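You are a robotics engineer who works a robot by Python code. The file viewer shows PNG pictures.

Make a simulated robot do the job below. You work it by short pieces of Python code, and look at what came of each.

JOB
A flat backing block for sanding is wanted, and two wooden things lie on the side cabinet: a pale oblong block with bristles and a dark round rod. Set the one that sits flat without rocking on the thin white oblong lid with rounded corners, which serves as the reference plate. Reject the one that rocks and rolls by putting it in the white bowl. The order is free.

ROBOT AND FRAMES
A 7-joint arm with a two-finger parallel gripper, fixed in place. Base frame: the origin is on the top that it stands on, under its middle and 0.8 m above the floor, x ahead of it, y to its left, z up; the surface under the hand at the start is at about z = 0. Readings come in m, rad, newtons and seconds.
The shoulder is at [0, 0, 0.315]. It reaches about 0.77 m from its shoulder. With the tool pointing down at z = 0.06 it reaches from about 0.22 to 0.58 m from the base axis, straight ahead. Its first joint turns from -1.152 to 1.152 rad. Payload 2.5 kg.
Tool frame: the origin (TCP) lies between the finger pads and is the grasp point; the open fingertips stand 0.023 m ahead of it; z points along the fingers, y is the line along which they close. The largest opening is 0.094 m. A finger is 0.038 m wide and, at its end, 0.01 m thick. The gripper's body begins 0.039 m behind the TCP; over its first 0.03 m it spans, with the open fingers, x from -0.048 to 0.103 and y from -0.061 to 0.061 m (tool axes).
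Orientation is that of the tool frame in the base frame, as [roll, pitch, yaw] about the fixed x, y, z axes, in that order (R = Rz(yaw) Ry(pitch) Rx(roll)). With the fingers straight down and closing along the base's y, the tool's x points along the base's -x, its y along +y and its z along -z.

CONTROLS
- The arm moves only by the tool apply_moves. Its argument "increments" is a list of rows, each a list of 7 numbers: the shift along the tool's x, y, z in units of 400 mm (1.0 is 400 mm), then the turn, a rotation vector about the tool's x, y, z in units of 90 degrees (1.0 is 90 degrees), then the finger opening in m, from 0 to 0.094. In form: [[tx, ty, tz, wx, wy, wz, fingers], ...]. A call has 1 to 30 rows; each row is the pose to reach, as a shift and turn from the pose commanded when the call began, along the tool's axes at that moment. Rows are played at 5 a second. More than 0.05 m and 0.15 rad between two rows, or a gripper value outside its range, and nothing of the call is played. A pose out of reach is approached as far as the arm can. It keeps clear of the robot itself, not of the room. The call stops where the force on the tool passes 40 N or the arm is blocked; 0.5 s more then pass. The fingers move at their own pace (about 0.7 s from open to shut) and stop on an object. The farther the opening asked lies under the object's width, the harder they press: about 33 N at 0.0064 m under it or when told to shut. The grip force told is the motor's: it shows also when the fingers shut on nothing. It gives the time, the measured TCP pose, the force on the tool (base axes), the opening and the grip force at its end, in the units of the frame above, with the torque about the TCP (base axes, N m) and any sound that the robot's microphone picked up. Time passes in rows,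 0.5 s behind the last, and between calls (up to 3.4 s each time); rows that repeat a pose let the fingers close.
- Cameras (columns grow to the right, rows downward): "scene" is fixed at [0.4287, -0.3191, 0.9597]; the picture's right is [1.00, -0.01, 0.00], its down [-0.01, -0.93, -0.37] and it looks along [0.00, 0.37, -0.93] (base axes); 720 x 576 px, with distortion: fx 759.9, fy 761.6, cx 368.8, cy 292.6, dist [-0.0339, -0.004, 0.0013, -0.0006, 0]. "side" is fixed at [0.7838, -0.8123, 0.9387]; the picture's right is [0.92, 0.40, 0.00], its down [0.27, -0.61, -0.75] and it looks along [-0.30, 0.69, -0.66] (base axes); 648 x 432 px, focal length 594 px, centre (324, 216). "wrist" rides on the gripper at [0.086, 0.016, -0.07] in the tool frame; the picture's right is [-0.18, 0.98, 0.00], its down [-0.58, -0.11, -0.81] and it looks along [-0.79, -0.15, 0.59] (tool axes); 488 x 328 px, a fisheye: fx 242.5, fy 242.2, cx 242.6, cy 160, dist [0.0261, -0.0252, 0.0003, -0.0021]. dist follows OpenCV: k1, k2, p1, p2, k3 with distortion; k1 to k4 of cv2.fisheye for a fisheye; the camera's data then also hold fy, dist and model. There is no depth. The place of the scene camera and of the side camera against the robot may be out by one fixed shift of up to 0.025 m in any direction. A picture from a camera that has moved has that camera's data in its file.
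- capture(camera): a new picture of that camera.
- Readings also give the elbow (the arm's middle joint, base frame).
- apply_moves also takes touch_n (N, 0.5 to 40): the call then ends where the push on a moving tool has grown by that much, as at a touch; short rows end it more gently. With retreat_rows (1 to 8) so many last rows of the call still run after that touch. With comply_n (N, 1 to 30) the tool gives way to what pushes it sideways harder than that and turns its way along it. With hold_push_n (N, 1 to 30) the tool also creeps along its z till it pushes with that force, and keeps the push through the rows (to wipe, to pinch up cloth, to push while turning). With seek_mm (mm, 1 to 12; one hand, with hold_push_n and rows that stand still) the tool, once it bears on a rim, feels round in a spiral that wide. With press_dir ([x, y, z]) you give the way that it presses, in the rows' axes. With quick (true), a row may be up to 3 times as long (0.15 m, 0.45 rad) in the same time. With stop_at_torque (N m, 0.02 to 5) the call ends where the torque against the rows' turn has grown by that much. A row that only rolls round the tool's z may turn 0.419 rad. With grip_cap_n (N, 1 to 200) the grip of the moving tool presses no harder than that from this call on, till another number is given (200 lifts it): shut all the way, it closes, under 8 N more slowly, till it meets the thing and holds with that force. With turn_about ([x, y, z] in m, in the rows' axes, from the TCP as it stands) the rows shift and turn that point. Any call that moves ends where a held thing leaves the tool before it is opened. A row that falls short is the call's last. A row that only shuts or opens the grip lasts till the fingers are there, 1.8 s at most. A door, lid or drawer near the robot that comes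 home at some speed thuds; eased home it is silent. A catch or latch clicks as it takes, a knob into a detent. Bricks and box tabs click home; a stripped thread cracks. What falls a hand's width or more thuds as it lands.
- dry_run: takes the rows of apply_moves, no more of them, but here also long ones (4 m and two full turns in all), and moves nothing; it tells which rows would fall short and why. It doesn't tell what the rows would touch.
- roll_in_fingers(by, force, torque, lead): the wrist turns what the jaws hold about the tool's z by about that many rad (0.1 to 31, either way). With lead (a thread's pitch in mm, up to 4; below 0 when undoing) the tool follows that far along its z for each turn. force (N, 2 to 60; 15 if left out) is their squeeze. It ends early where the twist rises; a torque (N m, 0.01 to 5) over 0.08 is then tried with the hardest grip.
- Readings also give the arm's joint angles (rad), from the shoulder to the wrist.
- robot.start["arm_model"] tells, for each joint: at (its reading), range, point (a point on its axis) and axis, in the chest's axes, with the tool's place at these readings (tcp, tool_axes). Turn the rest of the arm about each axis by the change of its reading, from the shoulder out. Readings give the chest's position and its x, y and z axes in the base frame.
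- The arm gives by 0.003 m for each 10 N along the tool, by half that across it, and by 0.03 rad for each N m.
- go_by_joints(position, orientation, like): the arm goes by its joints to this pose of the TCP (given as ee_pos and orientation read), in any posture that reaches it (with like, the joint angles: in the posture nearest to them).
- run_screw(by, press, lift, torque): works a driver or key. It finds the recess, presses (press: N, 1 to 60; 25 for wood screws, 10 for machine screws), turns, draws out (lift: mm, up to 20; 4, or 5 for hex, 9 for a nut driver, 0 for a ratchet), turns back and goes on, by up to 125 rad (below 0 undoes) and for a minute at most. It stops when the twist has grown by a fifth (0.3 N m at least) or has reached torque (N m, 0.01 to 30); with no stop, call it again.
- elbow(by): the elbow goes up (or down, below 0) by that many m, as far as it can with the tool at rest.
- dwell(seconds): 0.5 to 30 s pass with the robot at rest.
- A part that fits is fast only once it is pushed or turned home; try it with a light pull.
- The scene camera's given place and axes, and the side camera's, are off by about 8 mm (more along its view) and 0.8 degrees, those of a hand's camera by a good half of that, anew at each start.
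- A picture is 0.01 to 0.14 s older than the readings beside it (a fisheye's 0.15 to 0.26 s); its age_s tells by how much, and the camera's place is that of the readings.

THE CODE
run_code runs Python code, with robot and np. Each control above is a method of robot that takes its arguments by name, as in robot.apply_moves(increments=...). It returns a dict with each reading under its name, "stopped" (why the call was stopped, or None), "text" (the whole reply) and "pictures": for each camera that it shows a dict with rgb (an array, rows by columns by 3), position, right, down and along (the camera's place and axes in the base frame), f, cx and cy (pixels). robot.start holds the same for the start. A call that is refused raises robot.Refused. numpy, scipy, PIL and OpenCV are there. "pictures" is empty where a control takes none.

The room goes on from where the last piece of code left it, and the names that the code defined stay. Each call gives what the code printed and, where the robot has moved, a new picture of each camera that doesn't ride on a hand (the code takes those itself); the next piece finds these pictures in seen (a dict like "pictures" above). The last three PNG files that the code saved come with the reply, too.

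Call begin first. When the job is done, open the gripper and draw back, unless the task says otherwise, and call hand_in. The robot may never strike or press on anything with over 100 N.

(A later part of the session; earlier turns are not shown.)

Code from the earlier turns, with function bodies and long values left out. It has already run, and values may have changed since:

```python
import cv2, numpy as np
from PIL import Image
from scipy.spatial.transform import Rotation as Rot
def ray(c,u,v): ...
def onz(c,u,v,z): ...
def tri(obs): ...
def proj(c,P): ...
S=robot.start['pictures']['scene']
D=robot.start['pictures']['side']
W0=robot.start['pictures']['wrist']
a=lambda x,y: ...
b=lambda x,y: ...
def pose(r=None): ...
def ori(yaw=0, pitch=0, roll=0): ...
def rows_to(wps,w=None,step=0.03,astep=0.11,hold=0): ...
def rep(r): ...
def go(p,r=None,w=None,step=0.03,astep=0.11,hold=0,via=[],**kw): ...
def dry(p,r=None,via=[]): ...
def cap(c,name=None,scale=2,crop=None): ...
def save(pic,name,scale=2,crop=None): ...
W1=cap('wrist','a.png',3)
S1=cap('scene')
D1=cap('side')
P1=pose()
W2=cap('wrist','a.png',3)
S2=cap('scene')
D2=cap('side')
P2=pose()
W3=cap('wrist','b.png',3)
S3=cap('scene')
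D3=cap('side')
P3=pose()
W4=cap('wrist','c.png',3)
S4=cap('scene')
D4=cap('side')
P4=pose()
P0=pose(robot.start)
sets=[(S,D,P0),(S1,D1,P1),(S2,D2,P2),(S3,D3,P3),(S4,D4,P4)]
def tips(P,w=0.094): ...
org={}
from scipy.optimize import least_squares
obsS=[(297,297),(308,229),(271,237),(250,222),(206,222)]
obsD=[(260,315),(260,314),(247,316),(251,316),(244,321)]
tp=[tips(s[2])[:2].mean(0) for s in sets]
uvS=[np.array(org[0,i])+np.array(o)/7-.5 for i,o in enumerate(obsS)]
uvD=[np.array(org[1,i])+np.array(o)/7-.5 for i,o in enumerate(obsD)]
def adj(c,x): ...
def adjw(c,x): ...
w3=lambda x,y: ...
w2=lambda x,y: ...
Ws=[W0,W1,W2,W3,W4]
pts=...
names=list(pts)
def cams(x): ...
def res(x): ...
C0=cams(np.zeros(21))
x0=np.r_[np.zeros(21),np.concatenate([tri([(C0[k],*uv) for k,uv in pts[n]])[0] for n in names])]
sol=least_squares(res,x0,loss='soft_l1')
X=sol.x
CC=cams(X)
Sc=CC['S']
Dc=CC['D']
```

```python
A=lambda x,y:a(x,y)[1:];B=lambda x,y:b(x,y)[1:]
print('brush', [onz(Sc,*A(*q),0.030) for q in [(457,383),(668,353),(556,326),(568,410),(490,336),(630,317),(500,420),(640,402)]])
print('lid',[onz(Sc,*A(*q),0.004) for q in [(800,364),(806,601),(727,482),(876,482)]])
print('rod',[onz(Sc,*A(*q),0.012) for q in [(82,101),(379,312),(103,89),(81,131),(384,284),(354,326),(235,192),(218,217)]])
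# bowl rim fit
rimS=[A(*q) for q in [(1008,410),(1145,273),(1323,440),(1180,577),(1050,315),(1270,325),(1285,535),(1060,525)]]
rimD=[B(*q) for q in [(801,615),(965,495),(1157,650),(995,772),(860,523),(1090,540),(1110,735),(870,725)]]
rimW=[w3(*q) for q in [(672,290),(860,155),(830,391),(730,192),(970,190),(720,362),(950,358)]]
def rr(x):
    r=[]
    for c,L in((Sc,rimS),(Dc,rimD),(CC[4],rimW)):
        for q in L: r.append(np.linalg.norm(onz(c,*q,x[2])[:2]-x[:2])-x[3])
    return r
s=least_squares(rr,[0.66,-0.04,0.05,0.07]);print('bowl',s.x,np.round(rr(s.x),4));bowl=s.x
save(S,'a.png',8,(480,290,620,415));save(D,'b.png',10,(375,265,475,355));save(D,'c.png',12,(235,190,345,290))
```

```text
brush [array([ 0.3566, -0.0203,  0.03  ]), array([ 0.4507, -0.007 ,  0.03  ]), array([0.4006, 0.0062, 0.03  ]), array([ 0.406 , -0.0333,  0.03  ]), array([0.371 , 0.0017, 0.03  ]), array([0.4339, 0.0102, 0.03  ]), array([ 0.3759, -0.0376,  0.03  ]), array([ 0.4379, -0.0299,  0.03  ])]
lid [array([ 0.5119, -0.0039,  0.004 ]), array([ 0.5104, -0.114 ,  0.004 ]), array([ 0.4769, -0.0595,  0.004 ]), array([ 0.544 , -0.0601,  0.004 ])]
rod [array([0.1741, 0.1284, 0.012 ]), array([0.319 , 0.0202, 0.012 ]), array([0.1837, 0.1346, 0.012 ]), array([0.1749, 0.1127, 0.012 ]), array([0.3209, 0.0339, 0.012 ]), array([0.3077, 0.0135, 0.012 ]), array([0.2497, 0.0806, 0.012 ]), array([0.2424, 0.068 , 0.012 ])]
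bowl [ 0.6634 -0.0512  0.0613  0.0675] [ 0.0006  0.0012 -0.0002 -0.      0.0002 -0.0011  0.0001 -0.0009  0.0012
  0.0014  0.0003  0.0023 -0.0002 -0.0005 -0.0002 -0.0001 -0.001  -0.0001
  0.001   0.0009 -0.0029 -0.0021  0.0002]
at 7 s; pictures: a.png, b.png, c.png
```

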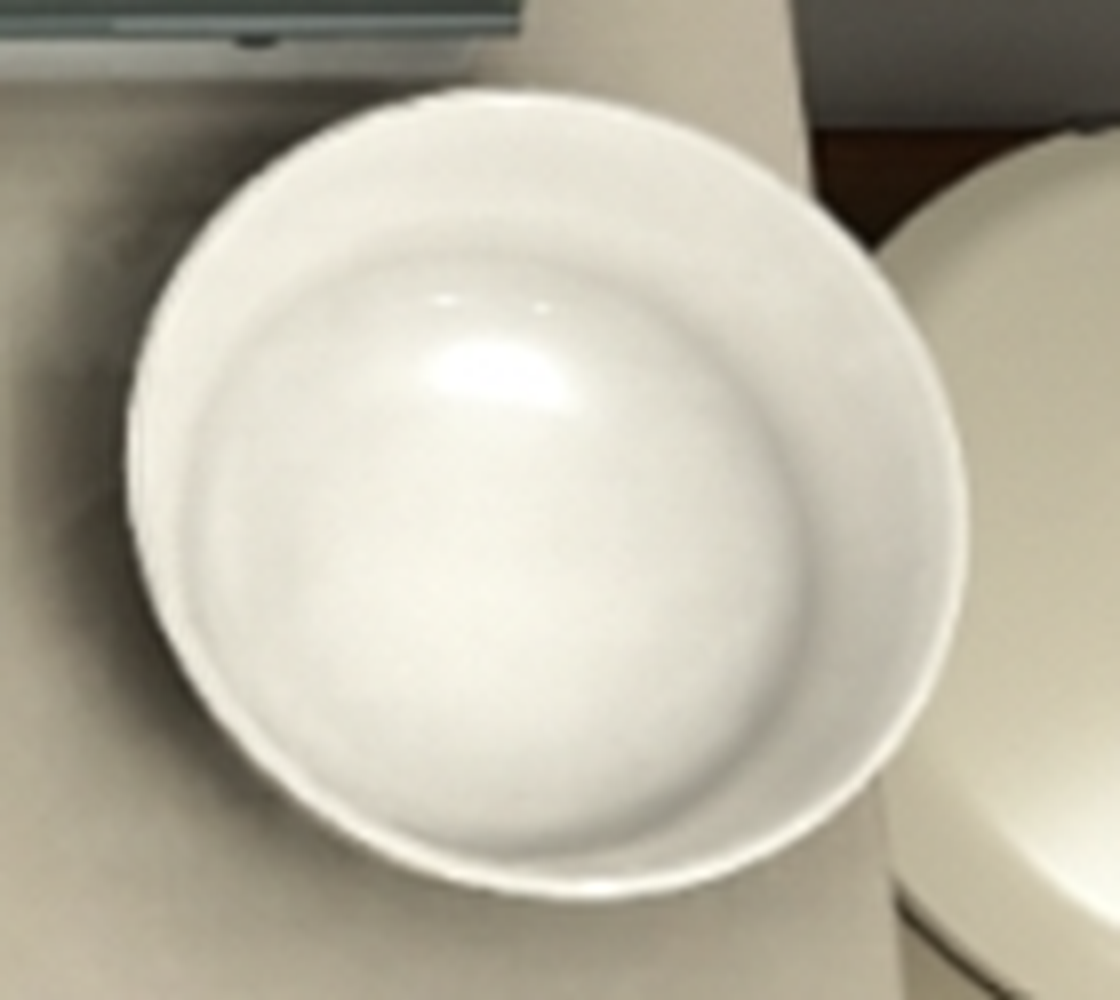

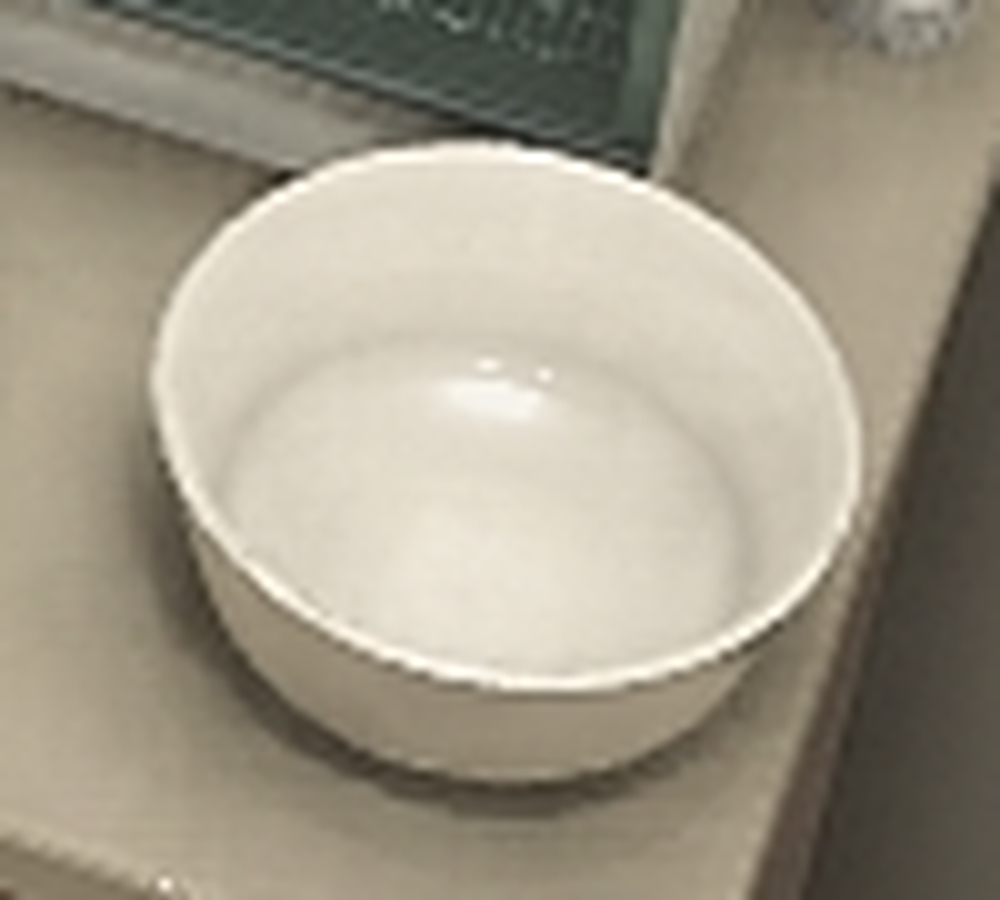

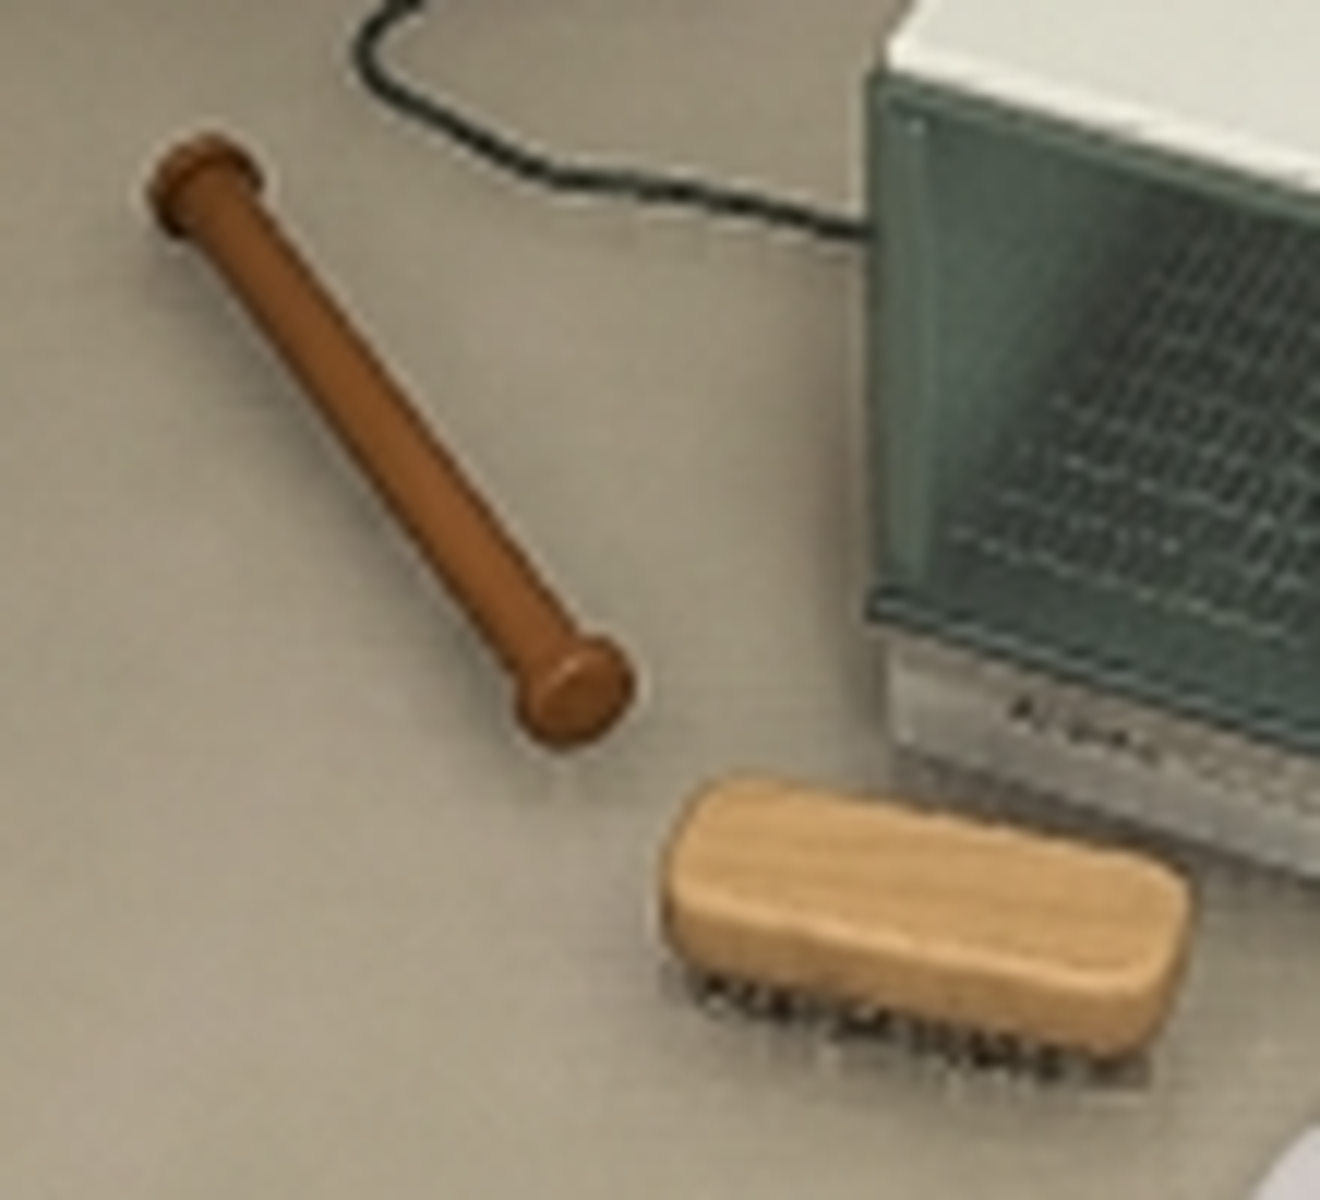

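```python
go([0.40,-0.10,0.20],ori(0,0),w=0.06)
go([0.40,-0.10,0.14],ori(90,0),hold=3)
S5=cap('scene');D5=cap('side');P5=pose()
def fix(c,kind):
    sh=X[18:21]
    if kind=='S': return adj(c,X[:6]+np.r_[sh,0,0,0])
    if kind=='D': return adj(c,X[6:12]+np.r_[sh,0,0,0])
    return adjw(c,X[12:18])
def overlay(c,lines,name,scale,crop):
    im=c['rgb'][crop[1]:crop[3],crop[0]:crop[2]]
    t=np.array(Image.fromarray(im).resize((im.shape[1]*scale,im.shape[0]*scale),Image.LANCZOS))
    for L,col in lines:
        uv=((proj(c,L)-crop[:2]+.5)*scale).astype(np.int32)
        if len(uv)==1: cv2.circle(t,tuple(int(v) for v in uv[0]),3,col,-1)
        else: cv2.polylines(t,[uv],False,col,1)
    Image.fromarray(t).save(name)
p,r=P5
L=[]
for yy,col in ((0.04,(255,0,0)),(0.05,(0,255,0))):
    for sg in(-1,1): L.append((p+r.apply([[0,sg*yy,0.023],[0,sg*yy,-0.2]]),col))
for zz in(0.023,-0.039,-0.069,-0.1,-0.17): L.append((p+r.apply([[0,-0.05,zz],[0,0.05,zz]]),(255,255,0)))
overlay(fix(S5,'S'),L,'a.png',4,(240,260,480,500))
overlay(fix(D5,'D'),L,'b.png',5,(200,120,400,320))
```

```text
t 8.2 pos [0.3997, -0.1001, 0.2026] ori [-3.139, 0.0, -3.141] F [-0.5, 0.2, -0.7] T [0.0, -0.02, 0.01] w 0.06 gf 0.1 stopped None
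    joint angles: [0.133, 0.536, -0.138, 1.798, 0.093, 0.813, -0.318] | elbow: [0.1734, -0.0261, 0.5608] | joints allow a turn about the tool's z of: [4.014, -3.491]
t 11.9 pos [0.4004, -0.1005, 0.1386] ori [3.137, 0.0, -1.572] F [0.4, 0.6, 0.4] T [-0.04, 0.0, 0.07] w 0.06 gf 0.0 stopped None
    mean force: [0.15, -0.31, -0.01] | joint angles: [0.41, 0.689, 0.206, 1.813, -0.211, 0.665, -1.651] | elbow: [0.199, -0.0785, 0.5306] | joints allow a turn about the tool's z of: [5.585, -1.92]
at 12 s; pictures: scene, side, a.png, b.png
```

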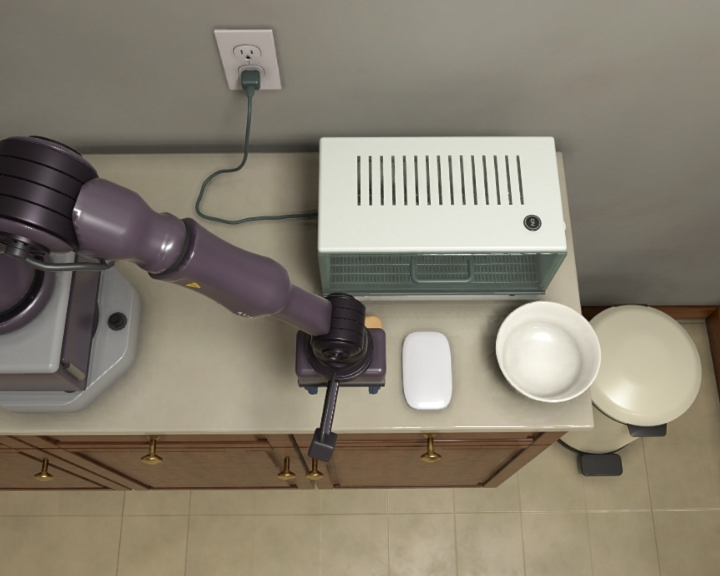

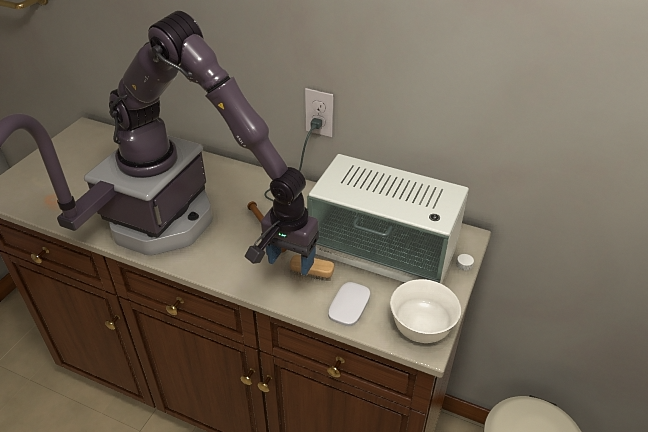

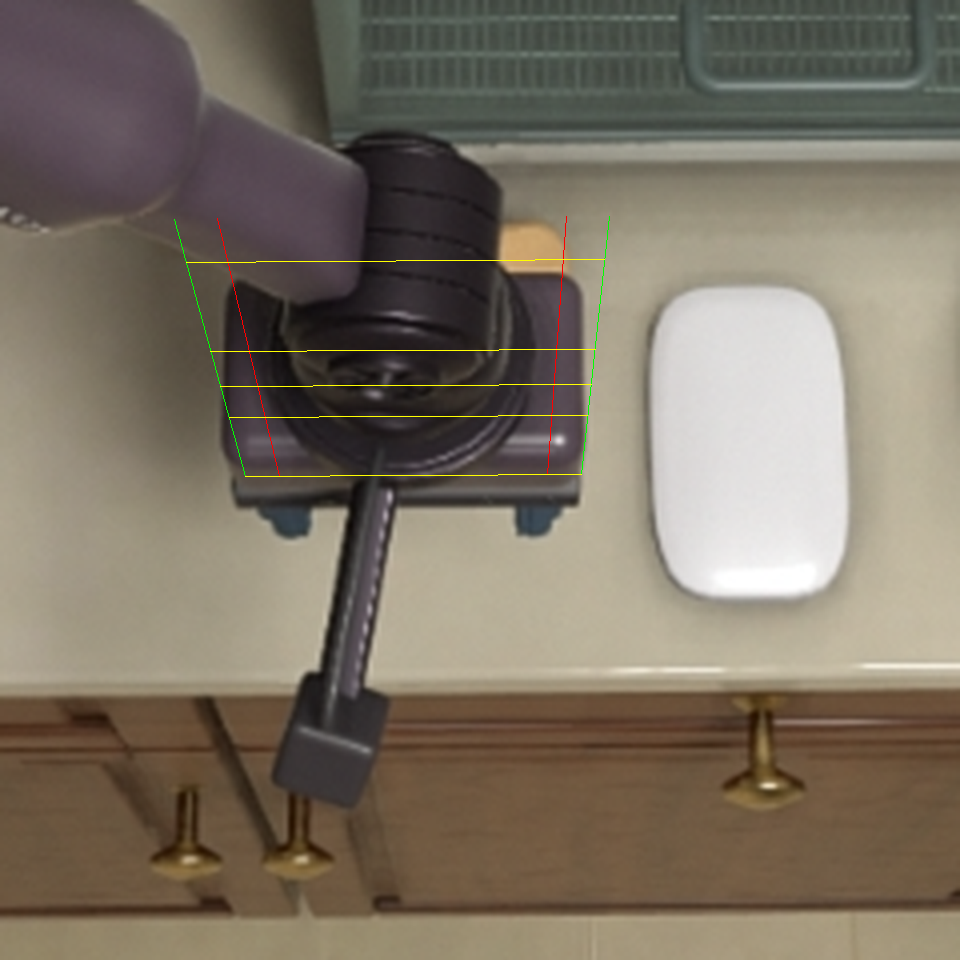

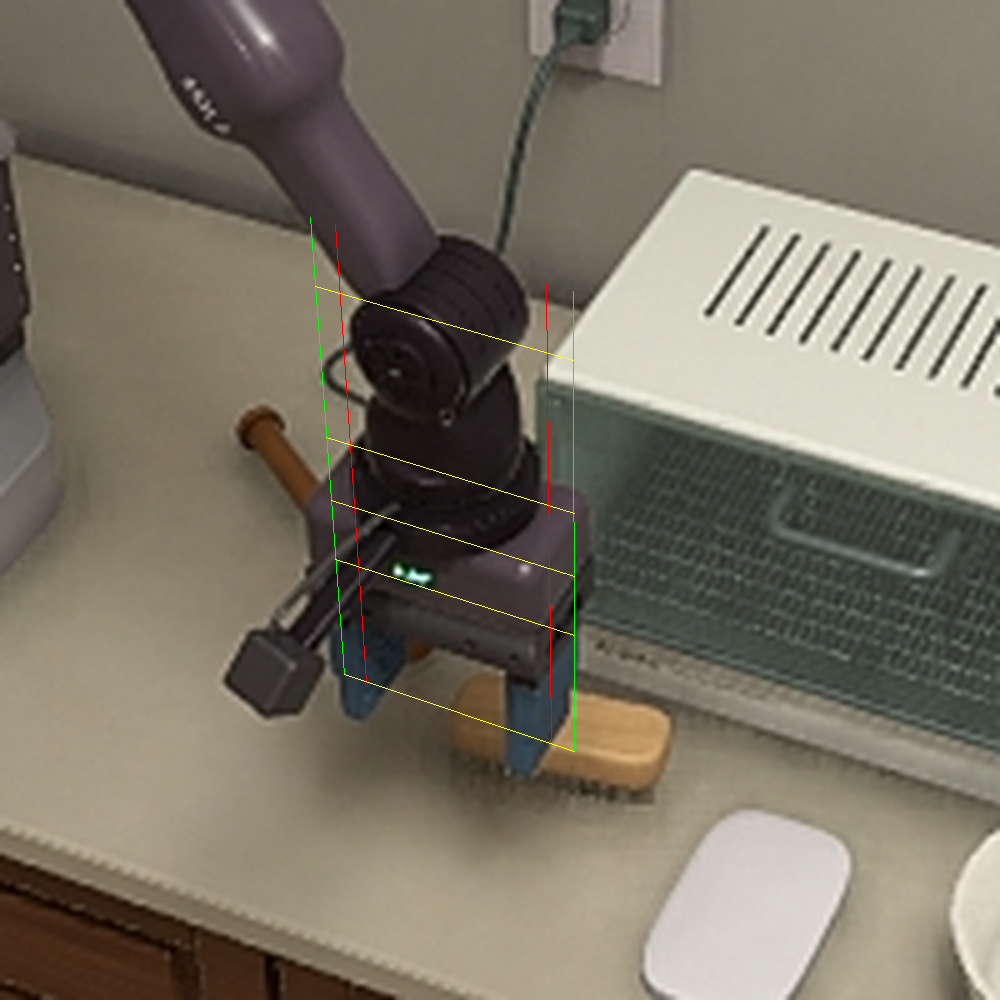

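```python
print('door low-left',tri([(Sc,*A(487,250)),(Dc,*B(386,303))]))
print('door low-right',tri([(Sc,*A(1154,250)),(Dc,*B(1050,512))]))
go([0.40,-0.09,0.10],ori(8,0),w=0.056)
go([0.40,-0.09,0.045],ori(8,0),hold=2)
W6=fix(cap('wrist','a.png',3),'W')
r=go([0.40,-0.09,0.015],ori(8,0),step=0.002,touch_n=2.5)
p,rr_=pose();print('tip z',(p+rr_.apply([0,0,0.023])))
go([0.40,-0.09,0.08],ori(8,0),hold=1)
```

```text
door low-left (array([0.3692, 0.0375, 0.0429]), [0.0009, 0.0009])
door low-right (array([0.6701, 0.0352, 0.0434]), [0.0002, 0.0002])
t 15.0 pos [0.3994, -0.0907, 0.0997] ori [3.139, 0.0, -3.003] F [-0.3, 0.5, 0.1] T [0.01, -0.01, 0.01] w 0.0559 gf 0.0 stopped None
    joint angles: [0.122, 0.777, -0.127, 1.813, 0.171, 0.56, -0.499] | elbow: [0.2286, -0.0322, 0.5084] | joints allow a turn about the tool's z of: [4.189, -3.491]
t 15.9 pos [0.4014, -0.0892, 0.0462] ori [3.139, 0.0, -3.001] F [-0.3, 0.1, -0.4] T [0.0, 0.01, -0.01] w 0.0559 gf 0.1 stopped None
    mean force: [0.29, 0.16, -0.48] | joint angles: [0.14, 0.923, -0.099, 1.768, 0.183, 0.459, -0.506] | elbow: [0.2508, -0.0373, 0.4744] | joints allow a turn about the tool's z of: [4.189, -3.491]
t 19.1 pos [0.4005, -0.0892, 0.0219] ori [3.141, 0.0, -3.001] F [0.7, -0.4, -0.3] T [0.0, 0.02, -0.03] w 0.0559 gf 0.2 stopped stopped in row 14: the force on the tool changed by as much as was asked; the commanded pose now lies on the row's line, as far along as the tool got
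    joint angles: [0.15, 0.988, -0.089, 1.747, 0.187, 0.415, -0.51] | elbow: [0.2603, -0.0411, 0.4592] | joints allow a turn about the tool's z of: [4.189, -3.491] | stopped in row 14: the force on the tool changed by as much as was asked; the commanded pose now lies on the row's line, as far along as the tool got
tip z [ 0.4005 -0.0892 -0.0011]
t 20.0 pos [0.3991, -0.0895, 0.0813] ori [3.139, 0.0, -3.001] F [0.8, -0.5, -0.2] T [0.0, -0.02, 0.01] w 0.0559 gf 0.1 stopped None
    joint angles: [0.131, 0.822, -0.11, 1.812, 0.168, 0.517, -0.494] | elbow: [0.2345, -0.0321, 0.4961] | joints allow a turn about the tool's z of: [4.189, -3.491]
at 20 s; pictures: scene, side, a.png
```

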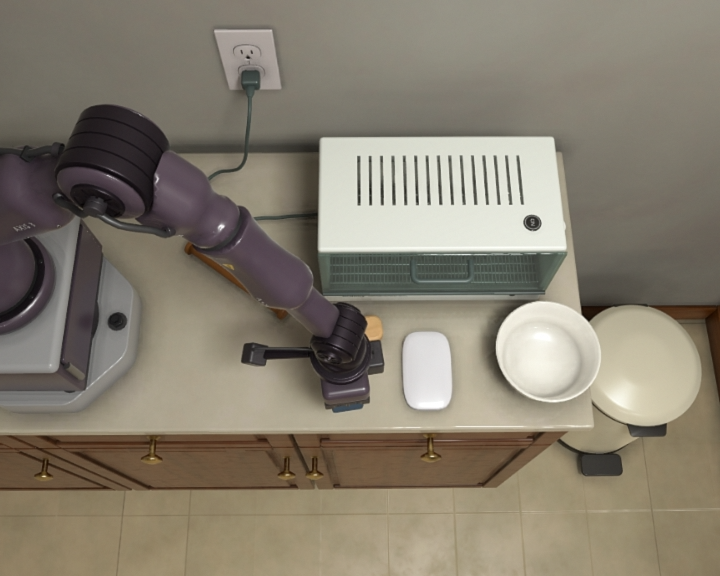

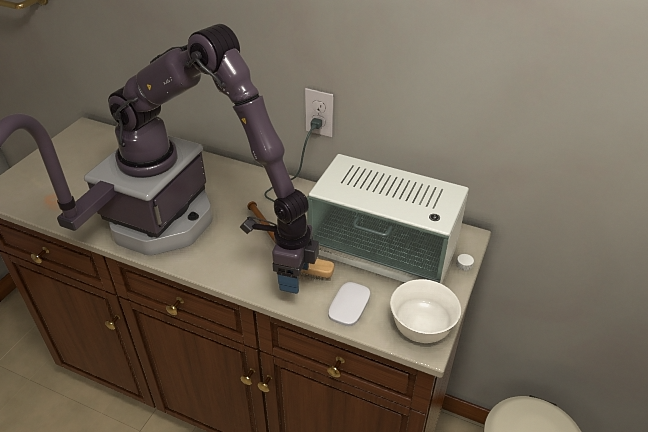

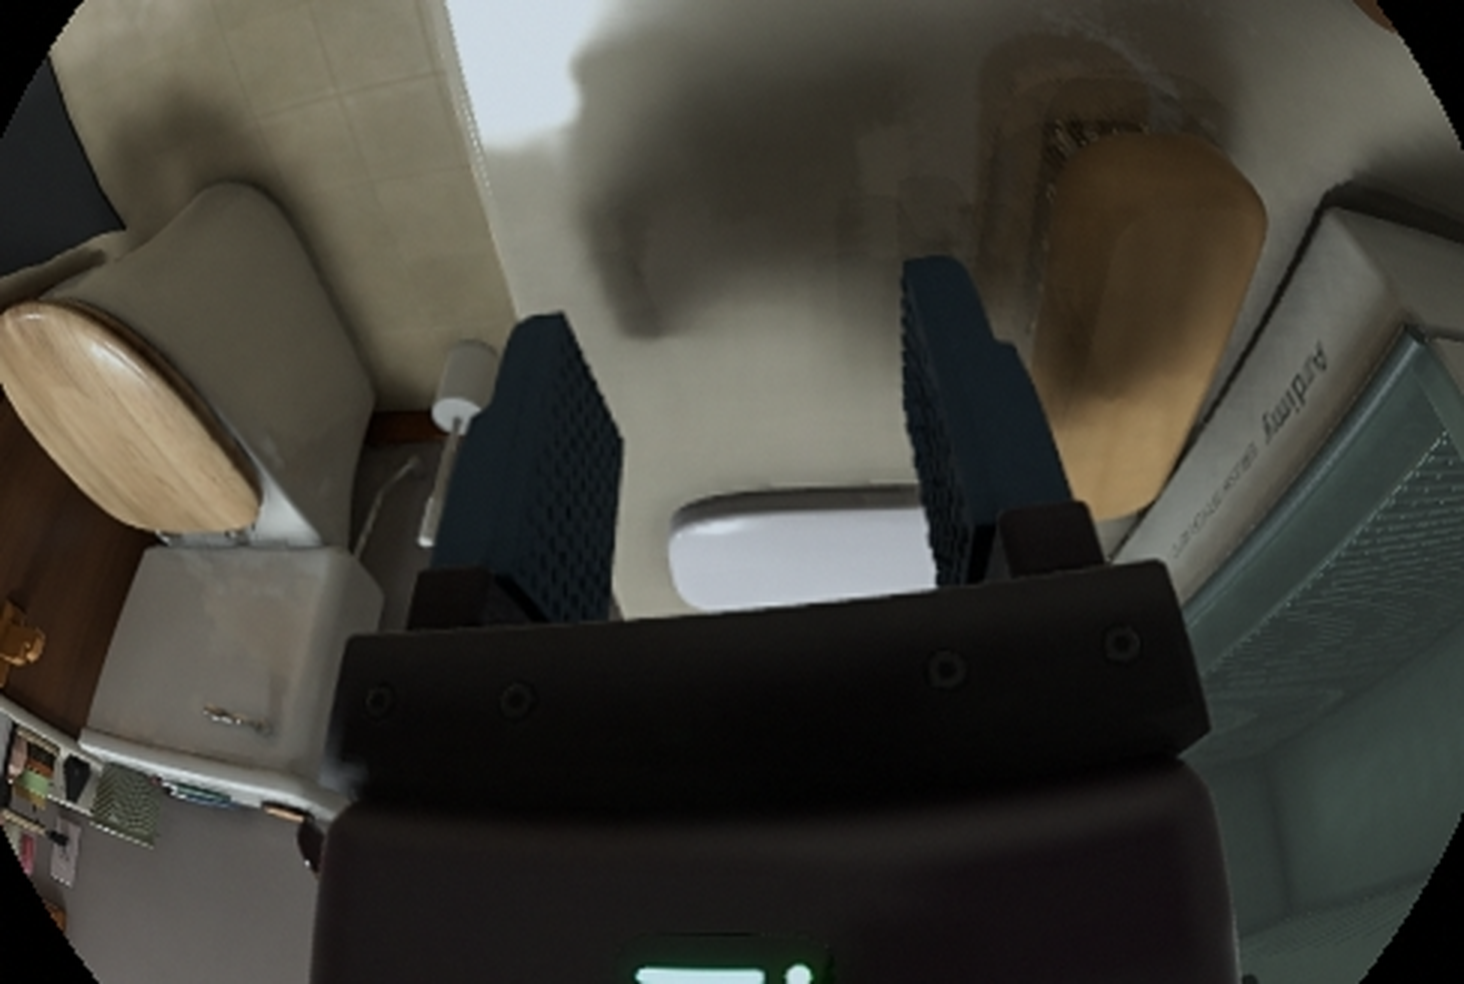

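```python
RB=ori(8,0,12)
print(RB.apply([0,0,-1]))
go([0.404,-0.06,0.08],RB,w=0.062)
go([0.405,-0.028,0.075],RB,step=0.01,touch_n=4,hold=2)
W7=fix(cap('wrist'),'W')
def rect(c,l,w,yaw,z):
    r=Rot.from_euler('z',yaw,degrees=True)
    return np.array([c[0],c[1],z])+r.apply([[l/2,w/2,0],[-l/2,w/2,0],[-l/2,-w/2,0],[l/2,-w/2,0],[l/2,w/2,0]])
def dens(P,n=8): 
    P=np.array(P);return np.vstack([np.linspace(P[i],P[i+1],n) for i in range(len(P)-1)])
overlay(W7,[(dens(rect((0.4035,-0.0135),0.094,0.038,8,0.031)),(255,0,0))],'a.png',3,(0,0,488,328))
save(cap('side'),'b.png',6,(240,160,400,300));save(cap('scene'),'c.png',5,(250,240,450,400))
```

```text
[ 0.0289 -0.2059  0.9781]
t 20.9 pos [0.4043, -0.0606, 0.0779] ori [2.936, -0.001, -3.006] F [-0.1, 0.4, 0.5] T [0.02, 0.0, -0.01] w 0.062 gf 0.0 stopped None
    joint angles: [0.267, 0.853, 0.051, 1.759, 0.269, 0.621, -0.593] | elbow: [0.2358, -0.0631, 0.4948] | joints allow a turn about the tool's z of: [4.189, -3.316]
t 22.7 pos [0.4042, -0.0282, 0.0765] ori [2.936, -0.001, -3.006] F [0.7, -0.3, -0.3] T [-0.01, 0.0, -0.03] w 0.062 gf 0.0 stopped None
    mean force: [0.33, -0.27, 0.02] | joint angles: [0.197, 0.853, 0.058, 1.778, 0.279, 0.588, -0.531] | elbow: [0.239, -0.0473, 0.493] | joints allow a turn about the tool's z of: [4.189, -3.491]
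at 23 s; pictures: scene, side, a.png, b.png, c.png
```

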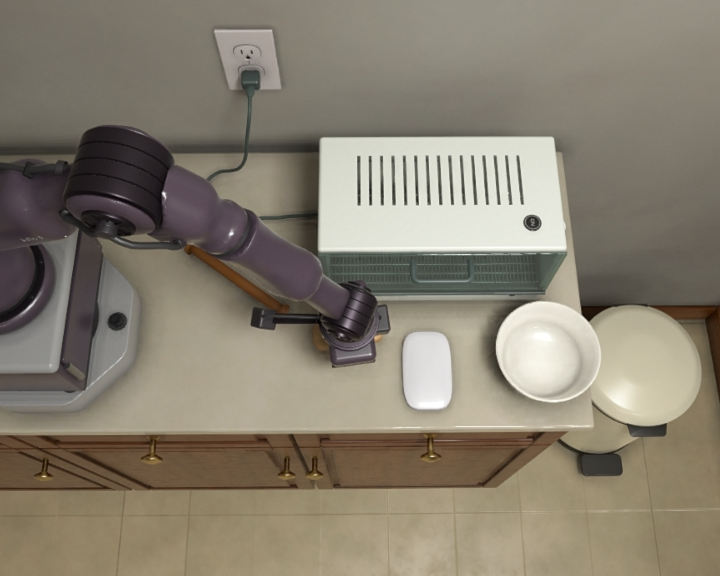

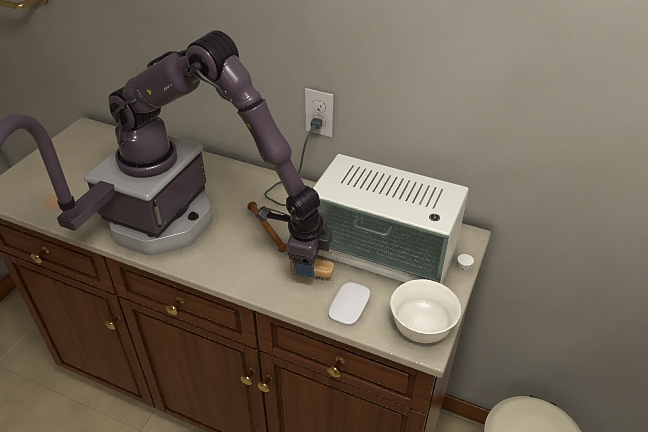

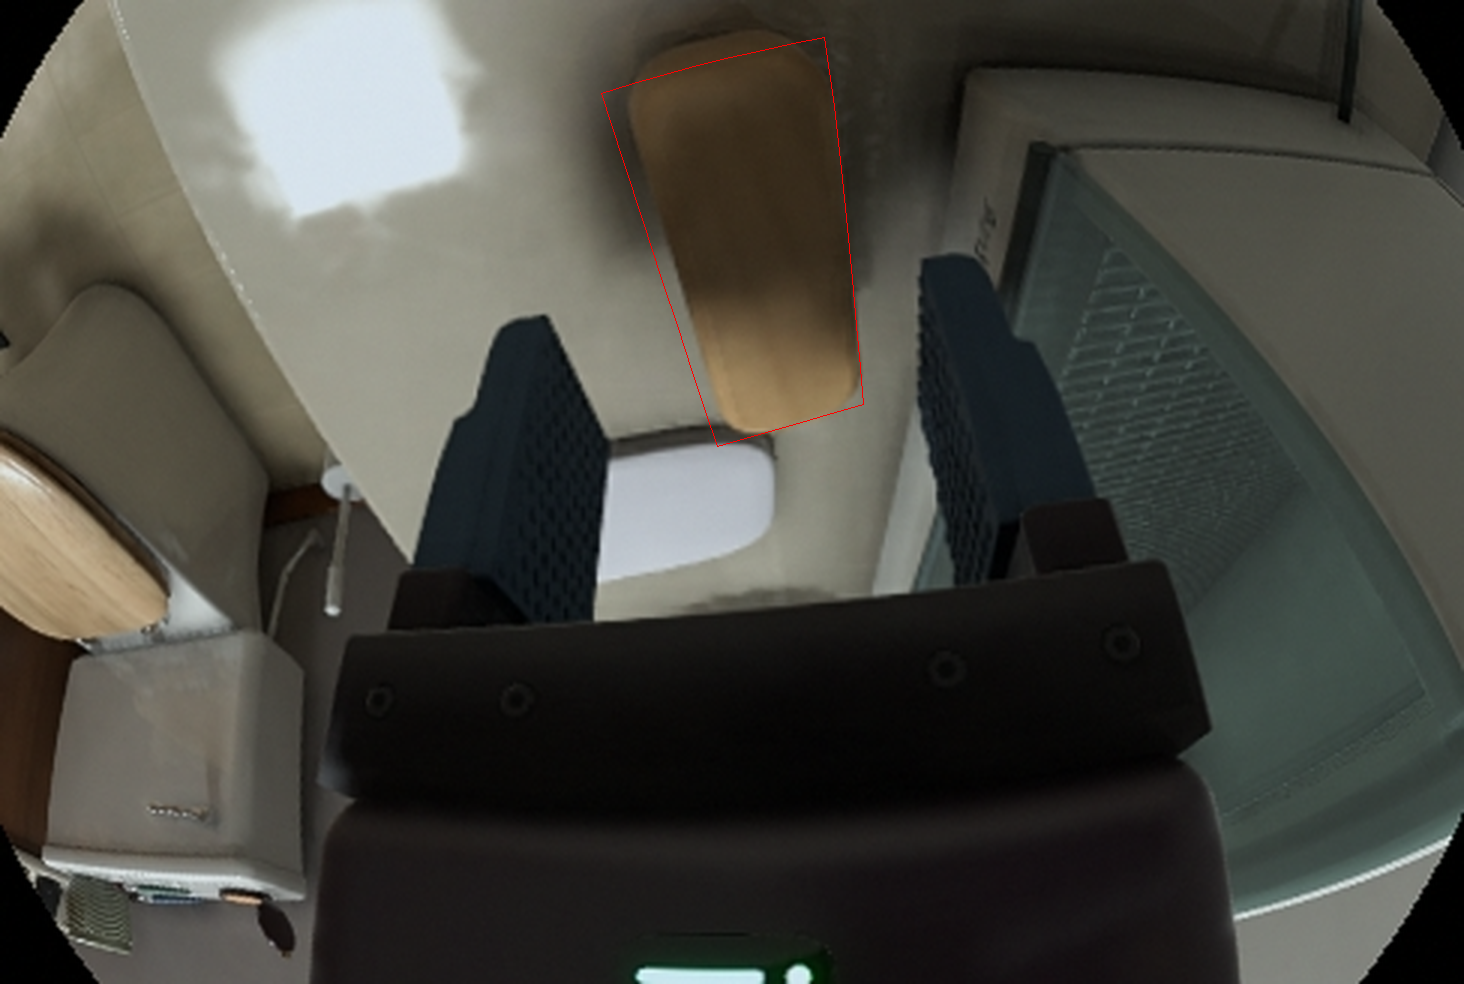

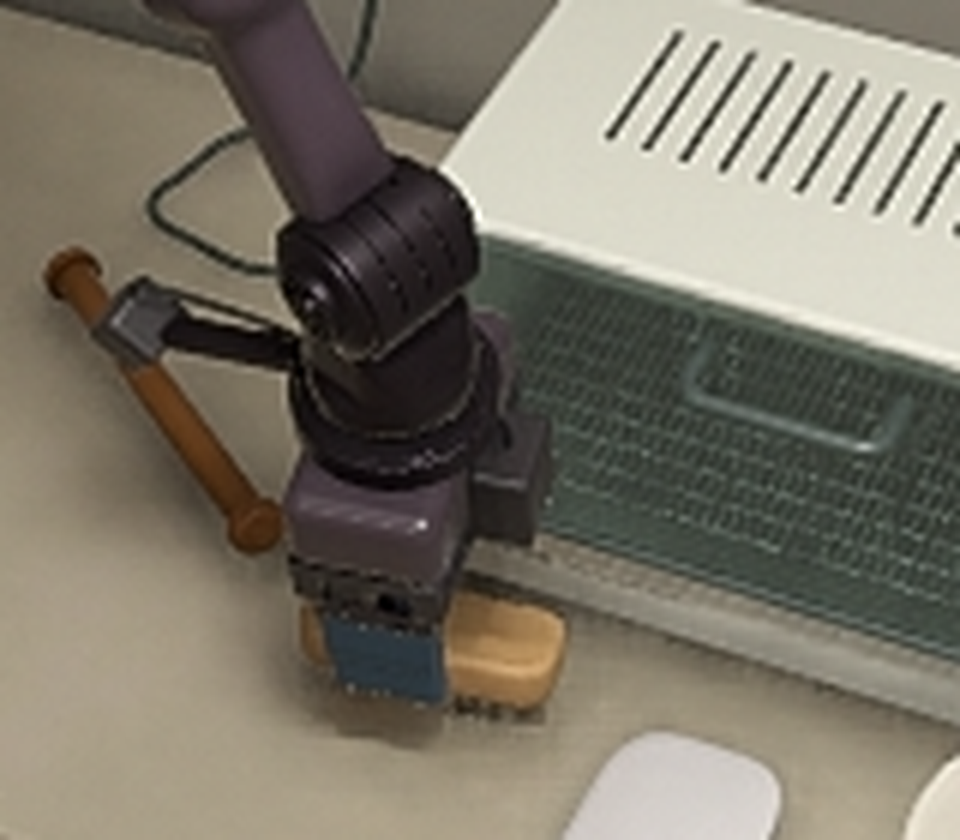

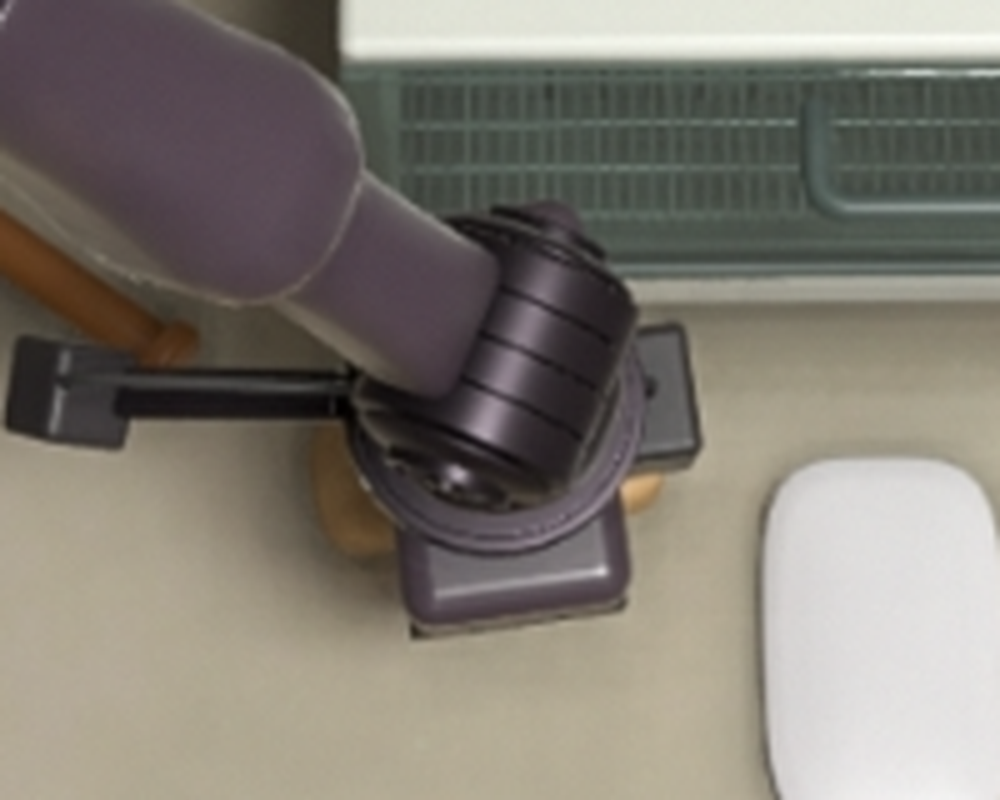

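```python
r=go([0.404,-0.0172,0.0335],RB,step=0.005,touch_n=3,hold=2)
W8=fix(cap('wrist','a.png',3),'W')
save(cap('side'),'b.png',8,(260,190,380,300))
```

```text
t 25.1 pos [0.4047, -0.017, 0.0335] ori [2.927, 0.002, -2.996] F [0.3, -1.0, 0.6] T [0.01, 0.01, 0.01] w 0.062 gf 0.1 stopped None
    mean force: [-0.02, 0.1, -0.21] | joint angles: [0.194, 0.974, 0.082, 1.738, 0.286, 0.508, -0.546] | elbow: [0.2617, -0.0482, 0.4599] | joints allow a turn about the tool's z of: [4.189, -3.491]
at 25 s; pictures: scene, side, a.png, b.png
```

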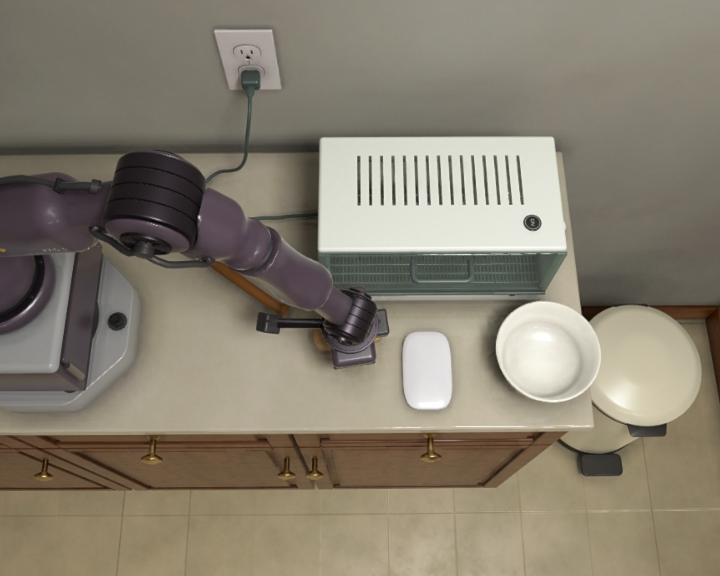

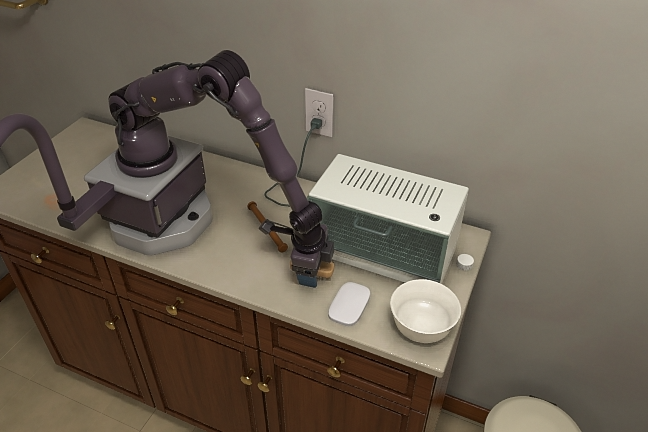

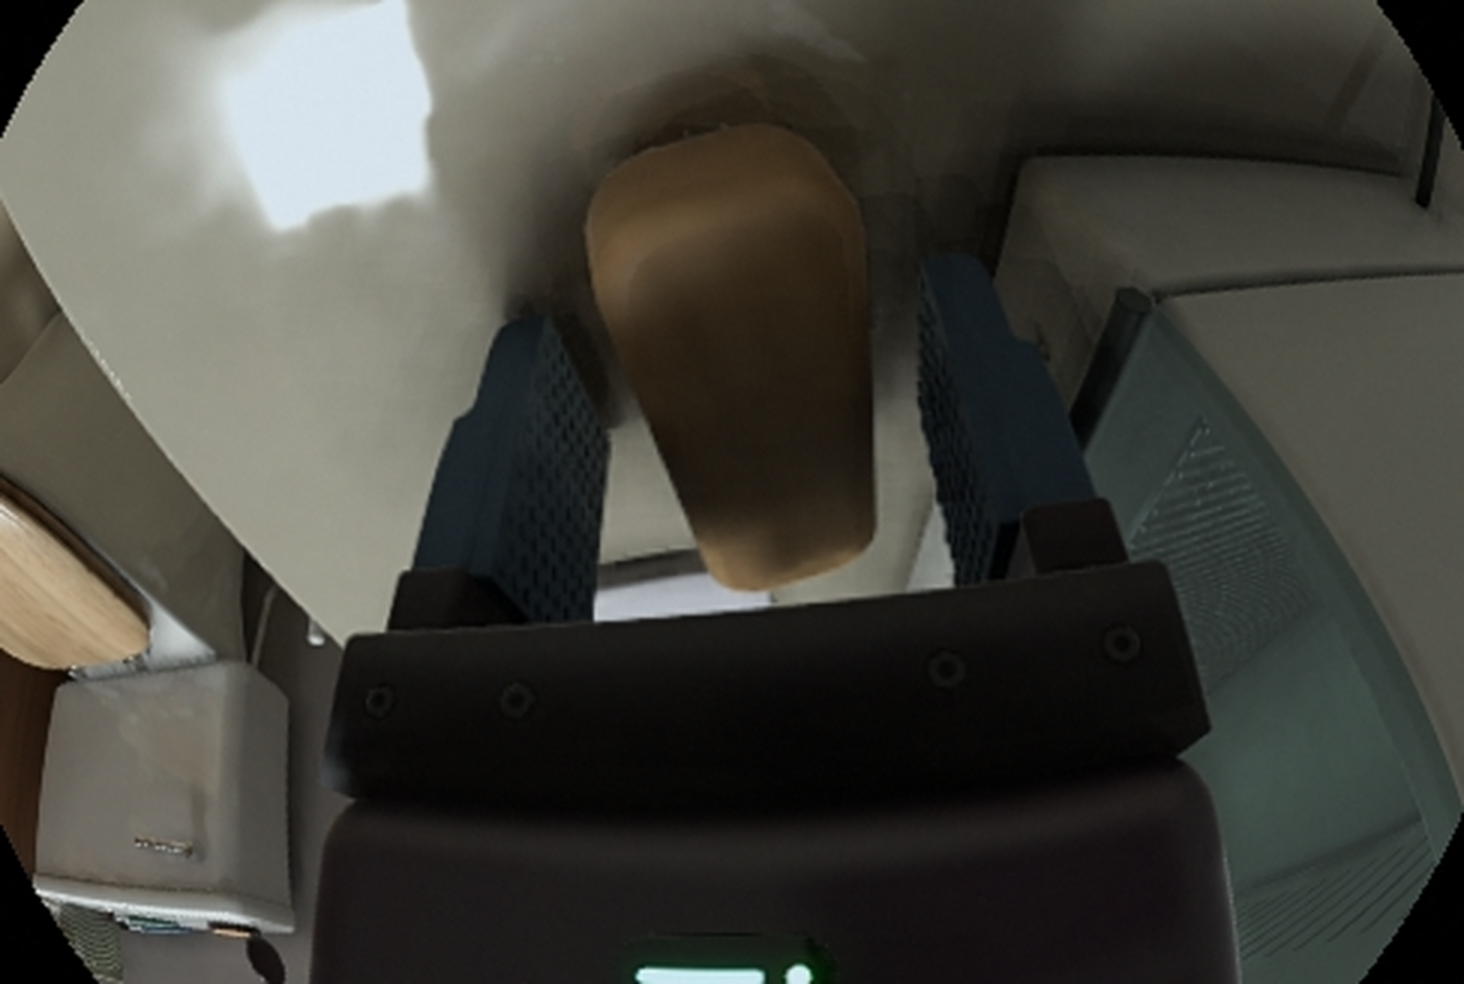

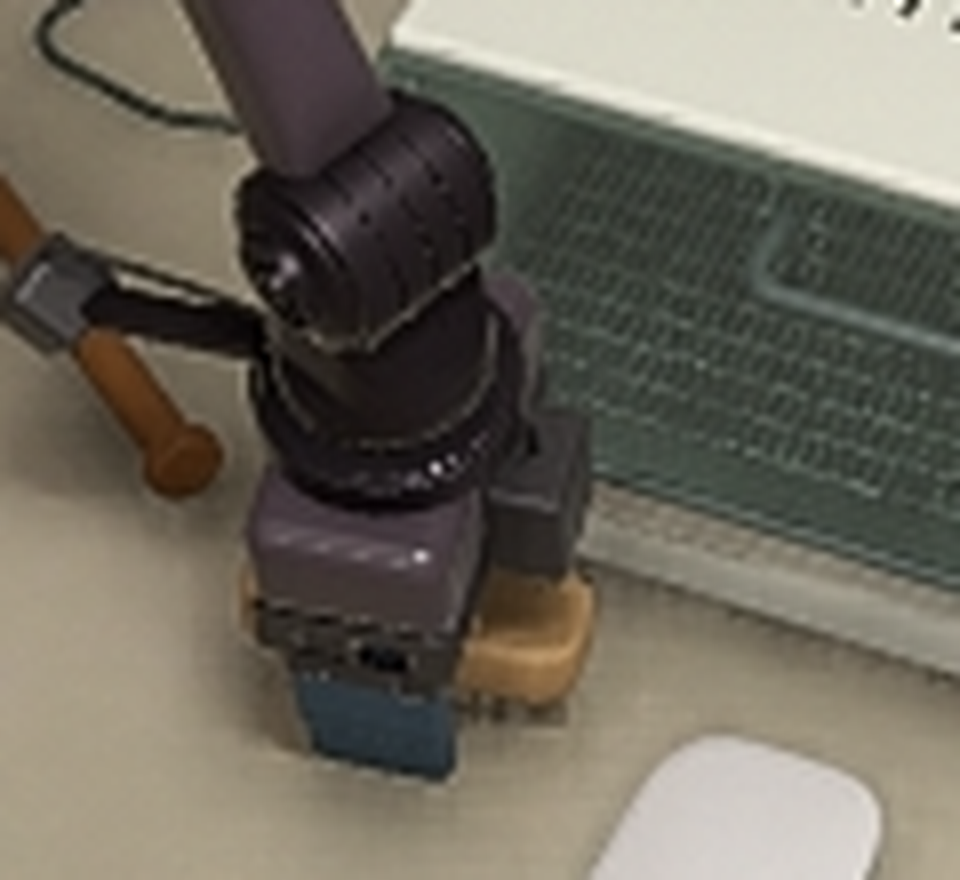

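```python
p,r_=pose()
r=go(p,r_,w=0.0,hold=7,grip_cap_n=18)
W9=fix(cap('wrist','a.png',2),'W');Pg=pose()
r=go([0.405,-0.035,0.06],RB,step=0.008,hold=2)
W10=fix(cap('wrist','b.png',2),'W')
save(cap('side'),'c.png',8,(260,190,380,300))
```

```text
t 27.9 pos [0.4046, -0.0169, 0.0337] ori [2.927, 0.002, -2.996] F [-0.3, -0.7, 0.4] T [-0.01, -0.01, -0.03] w 0.0371 gf 16.2 stopped None
    mean force: [-0.08, 0.12, 0.03] | joint angles: [0.194, 0.974, 0.082, 1.738, 0.286, 0.508, -0.546] | elbow: [0.2617, -0.0482, 0.4599] | joints allow a turn about the tool's z of: [4.189, -3.491]
t 29.2 pos [0.4039, -0.0357, 0.0599] ori [2.935, 0.0, -2.998] F [-0.2, 0.2, -0.1] T [0.02, 0.01, -0.02] w 0.0371 gf 15.8 stopped None
    mean force: [-0.18, 0.38, -0.41] | joint angles: [0.22, 0.901, 0.066, 1.759, 0.271, 0.564, -0.555] | elbow: [0.2471, -0.0552, 0.4804] | joints allow a turn about the tool's z of: [4.189, -3.491]
at 29 s; pictures: scene, side, a.png, b.png, c.png
```

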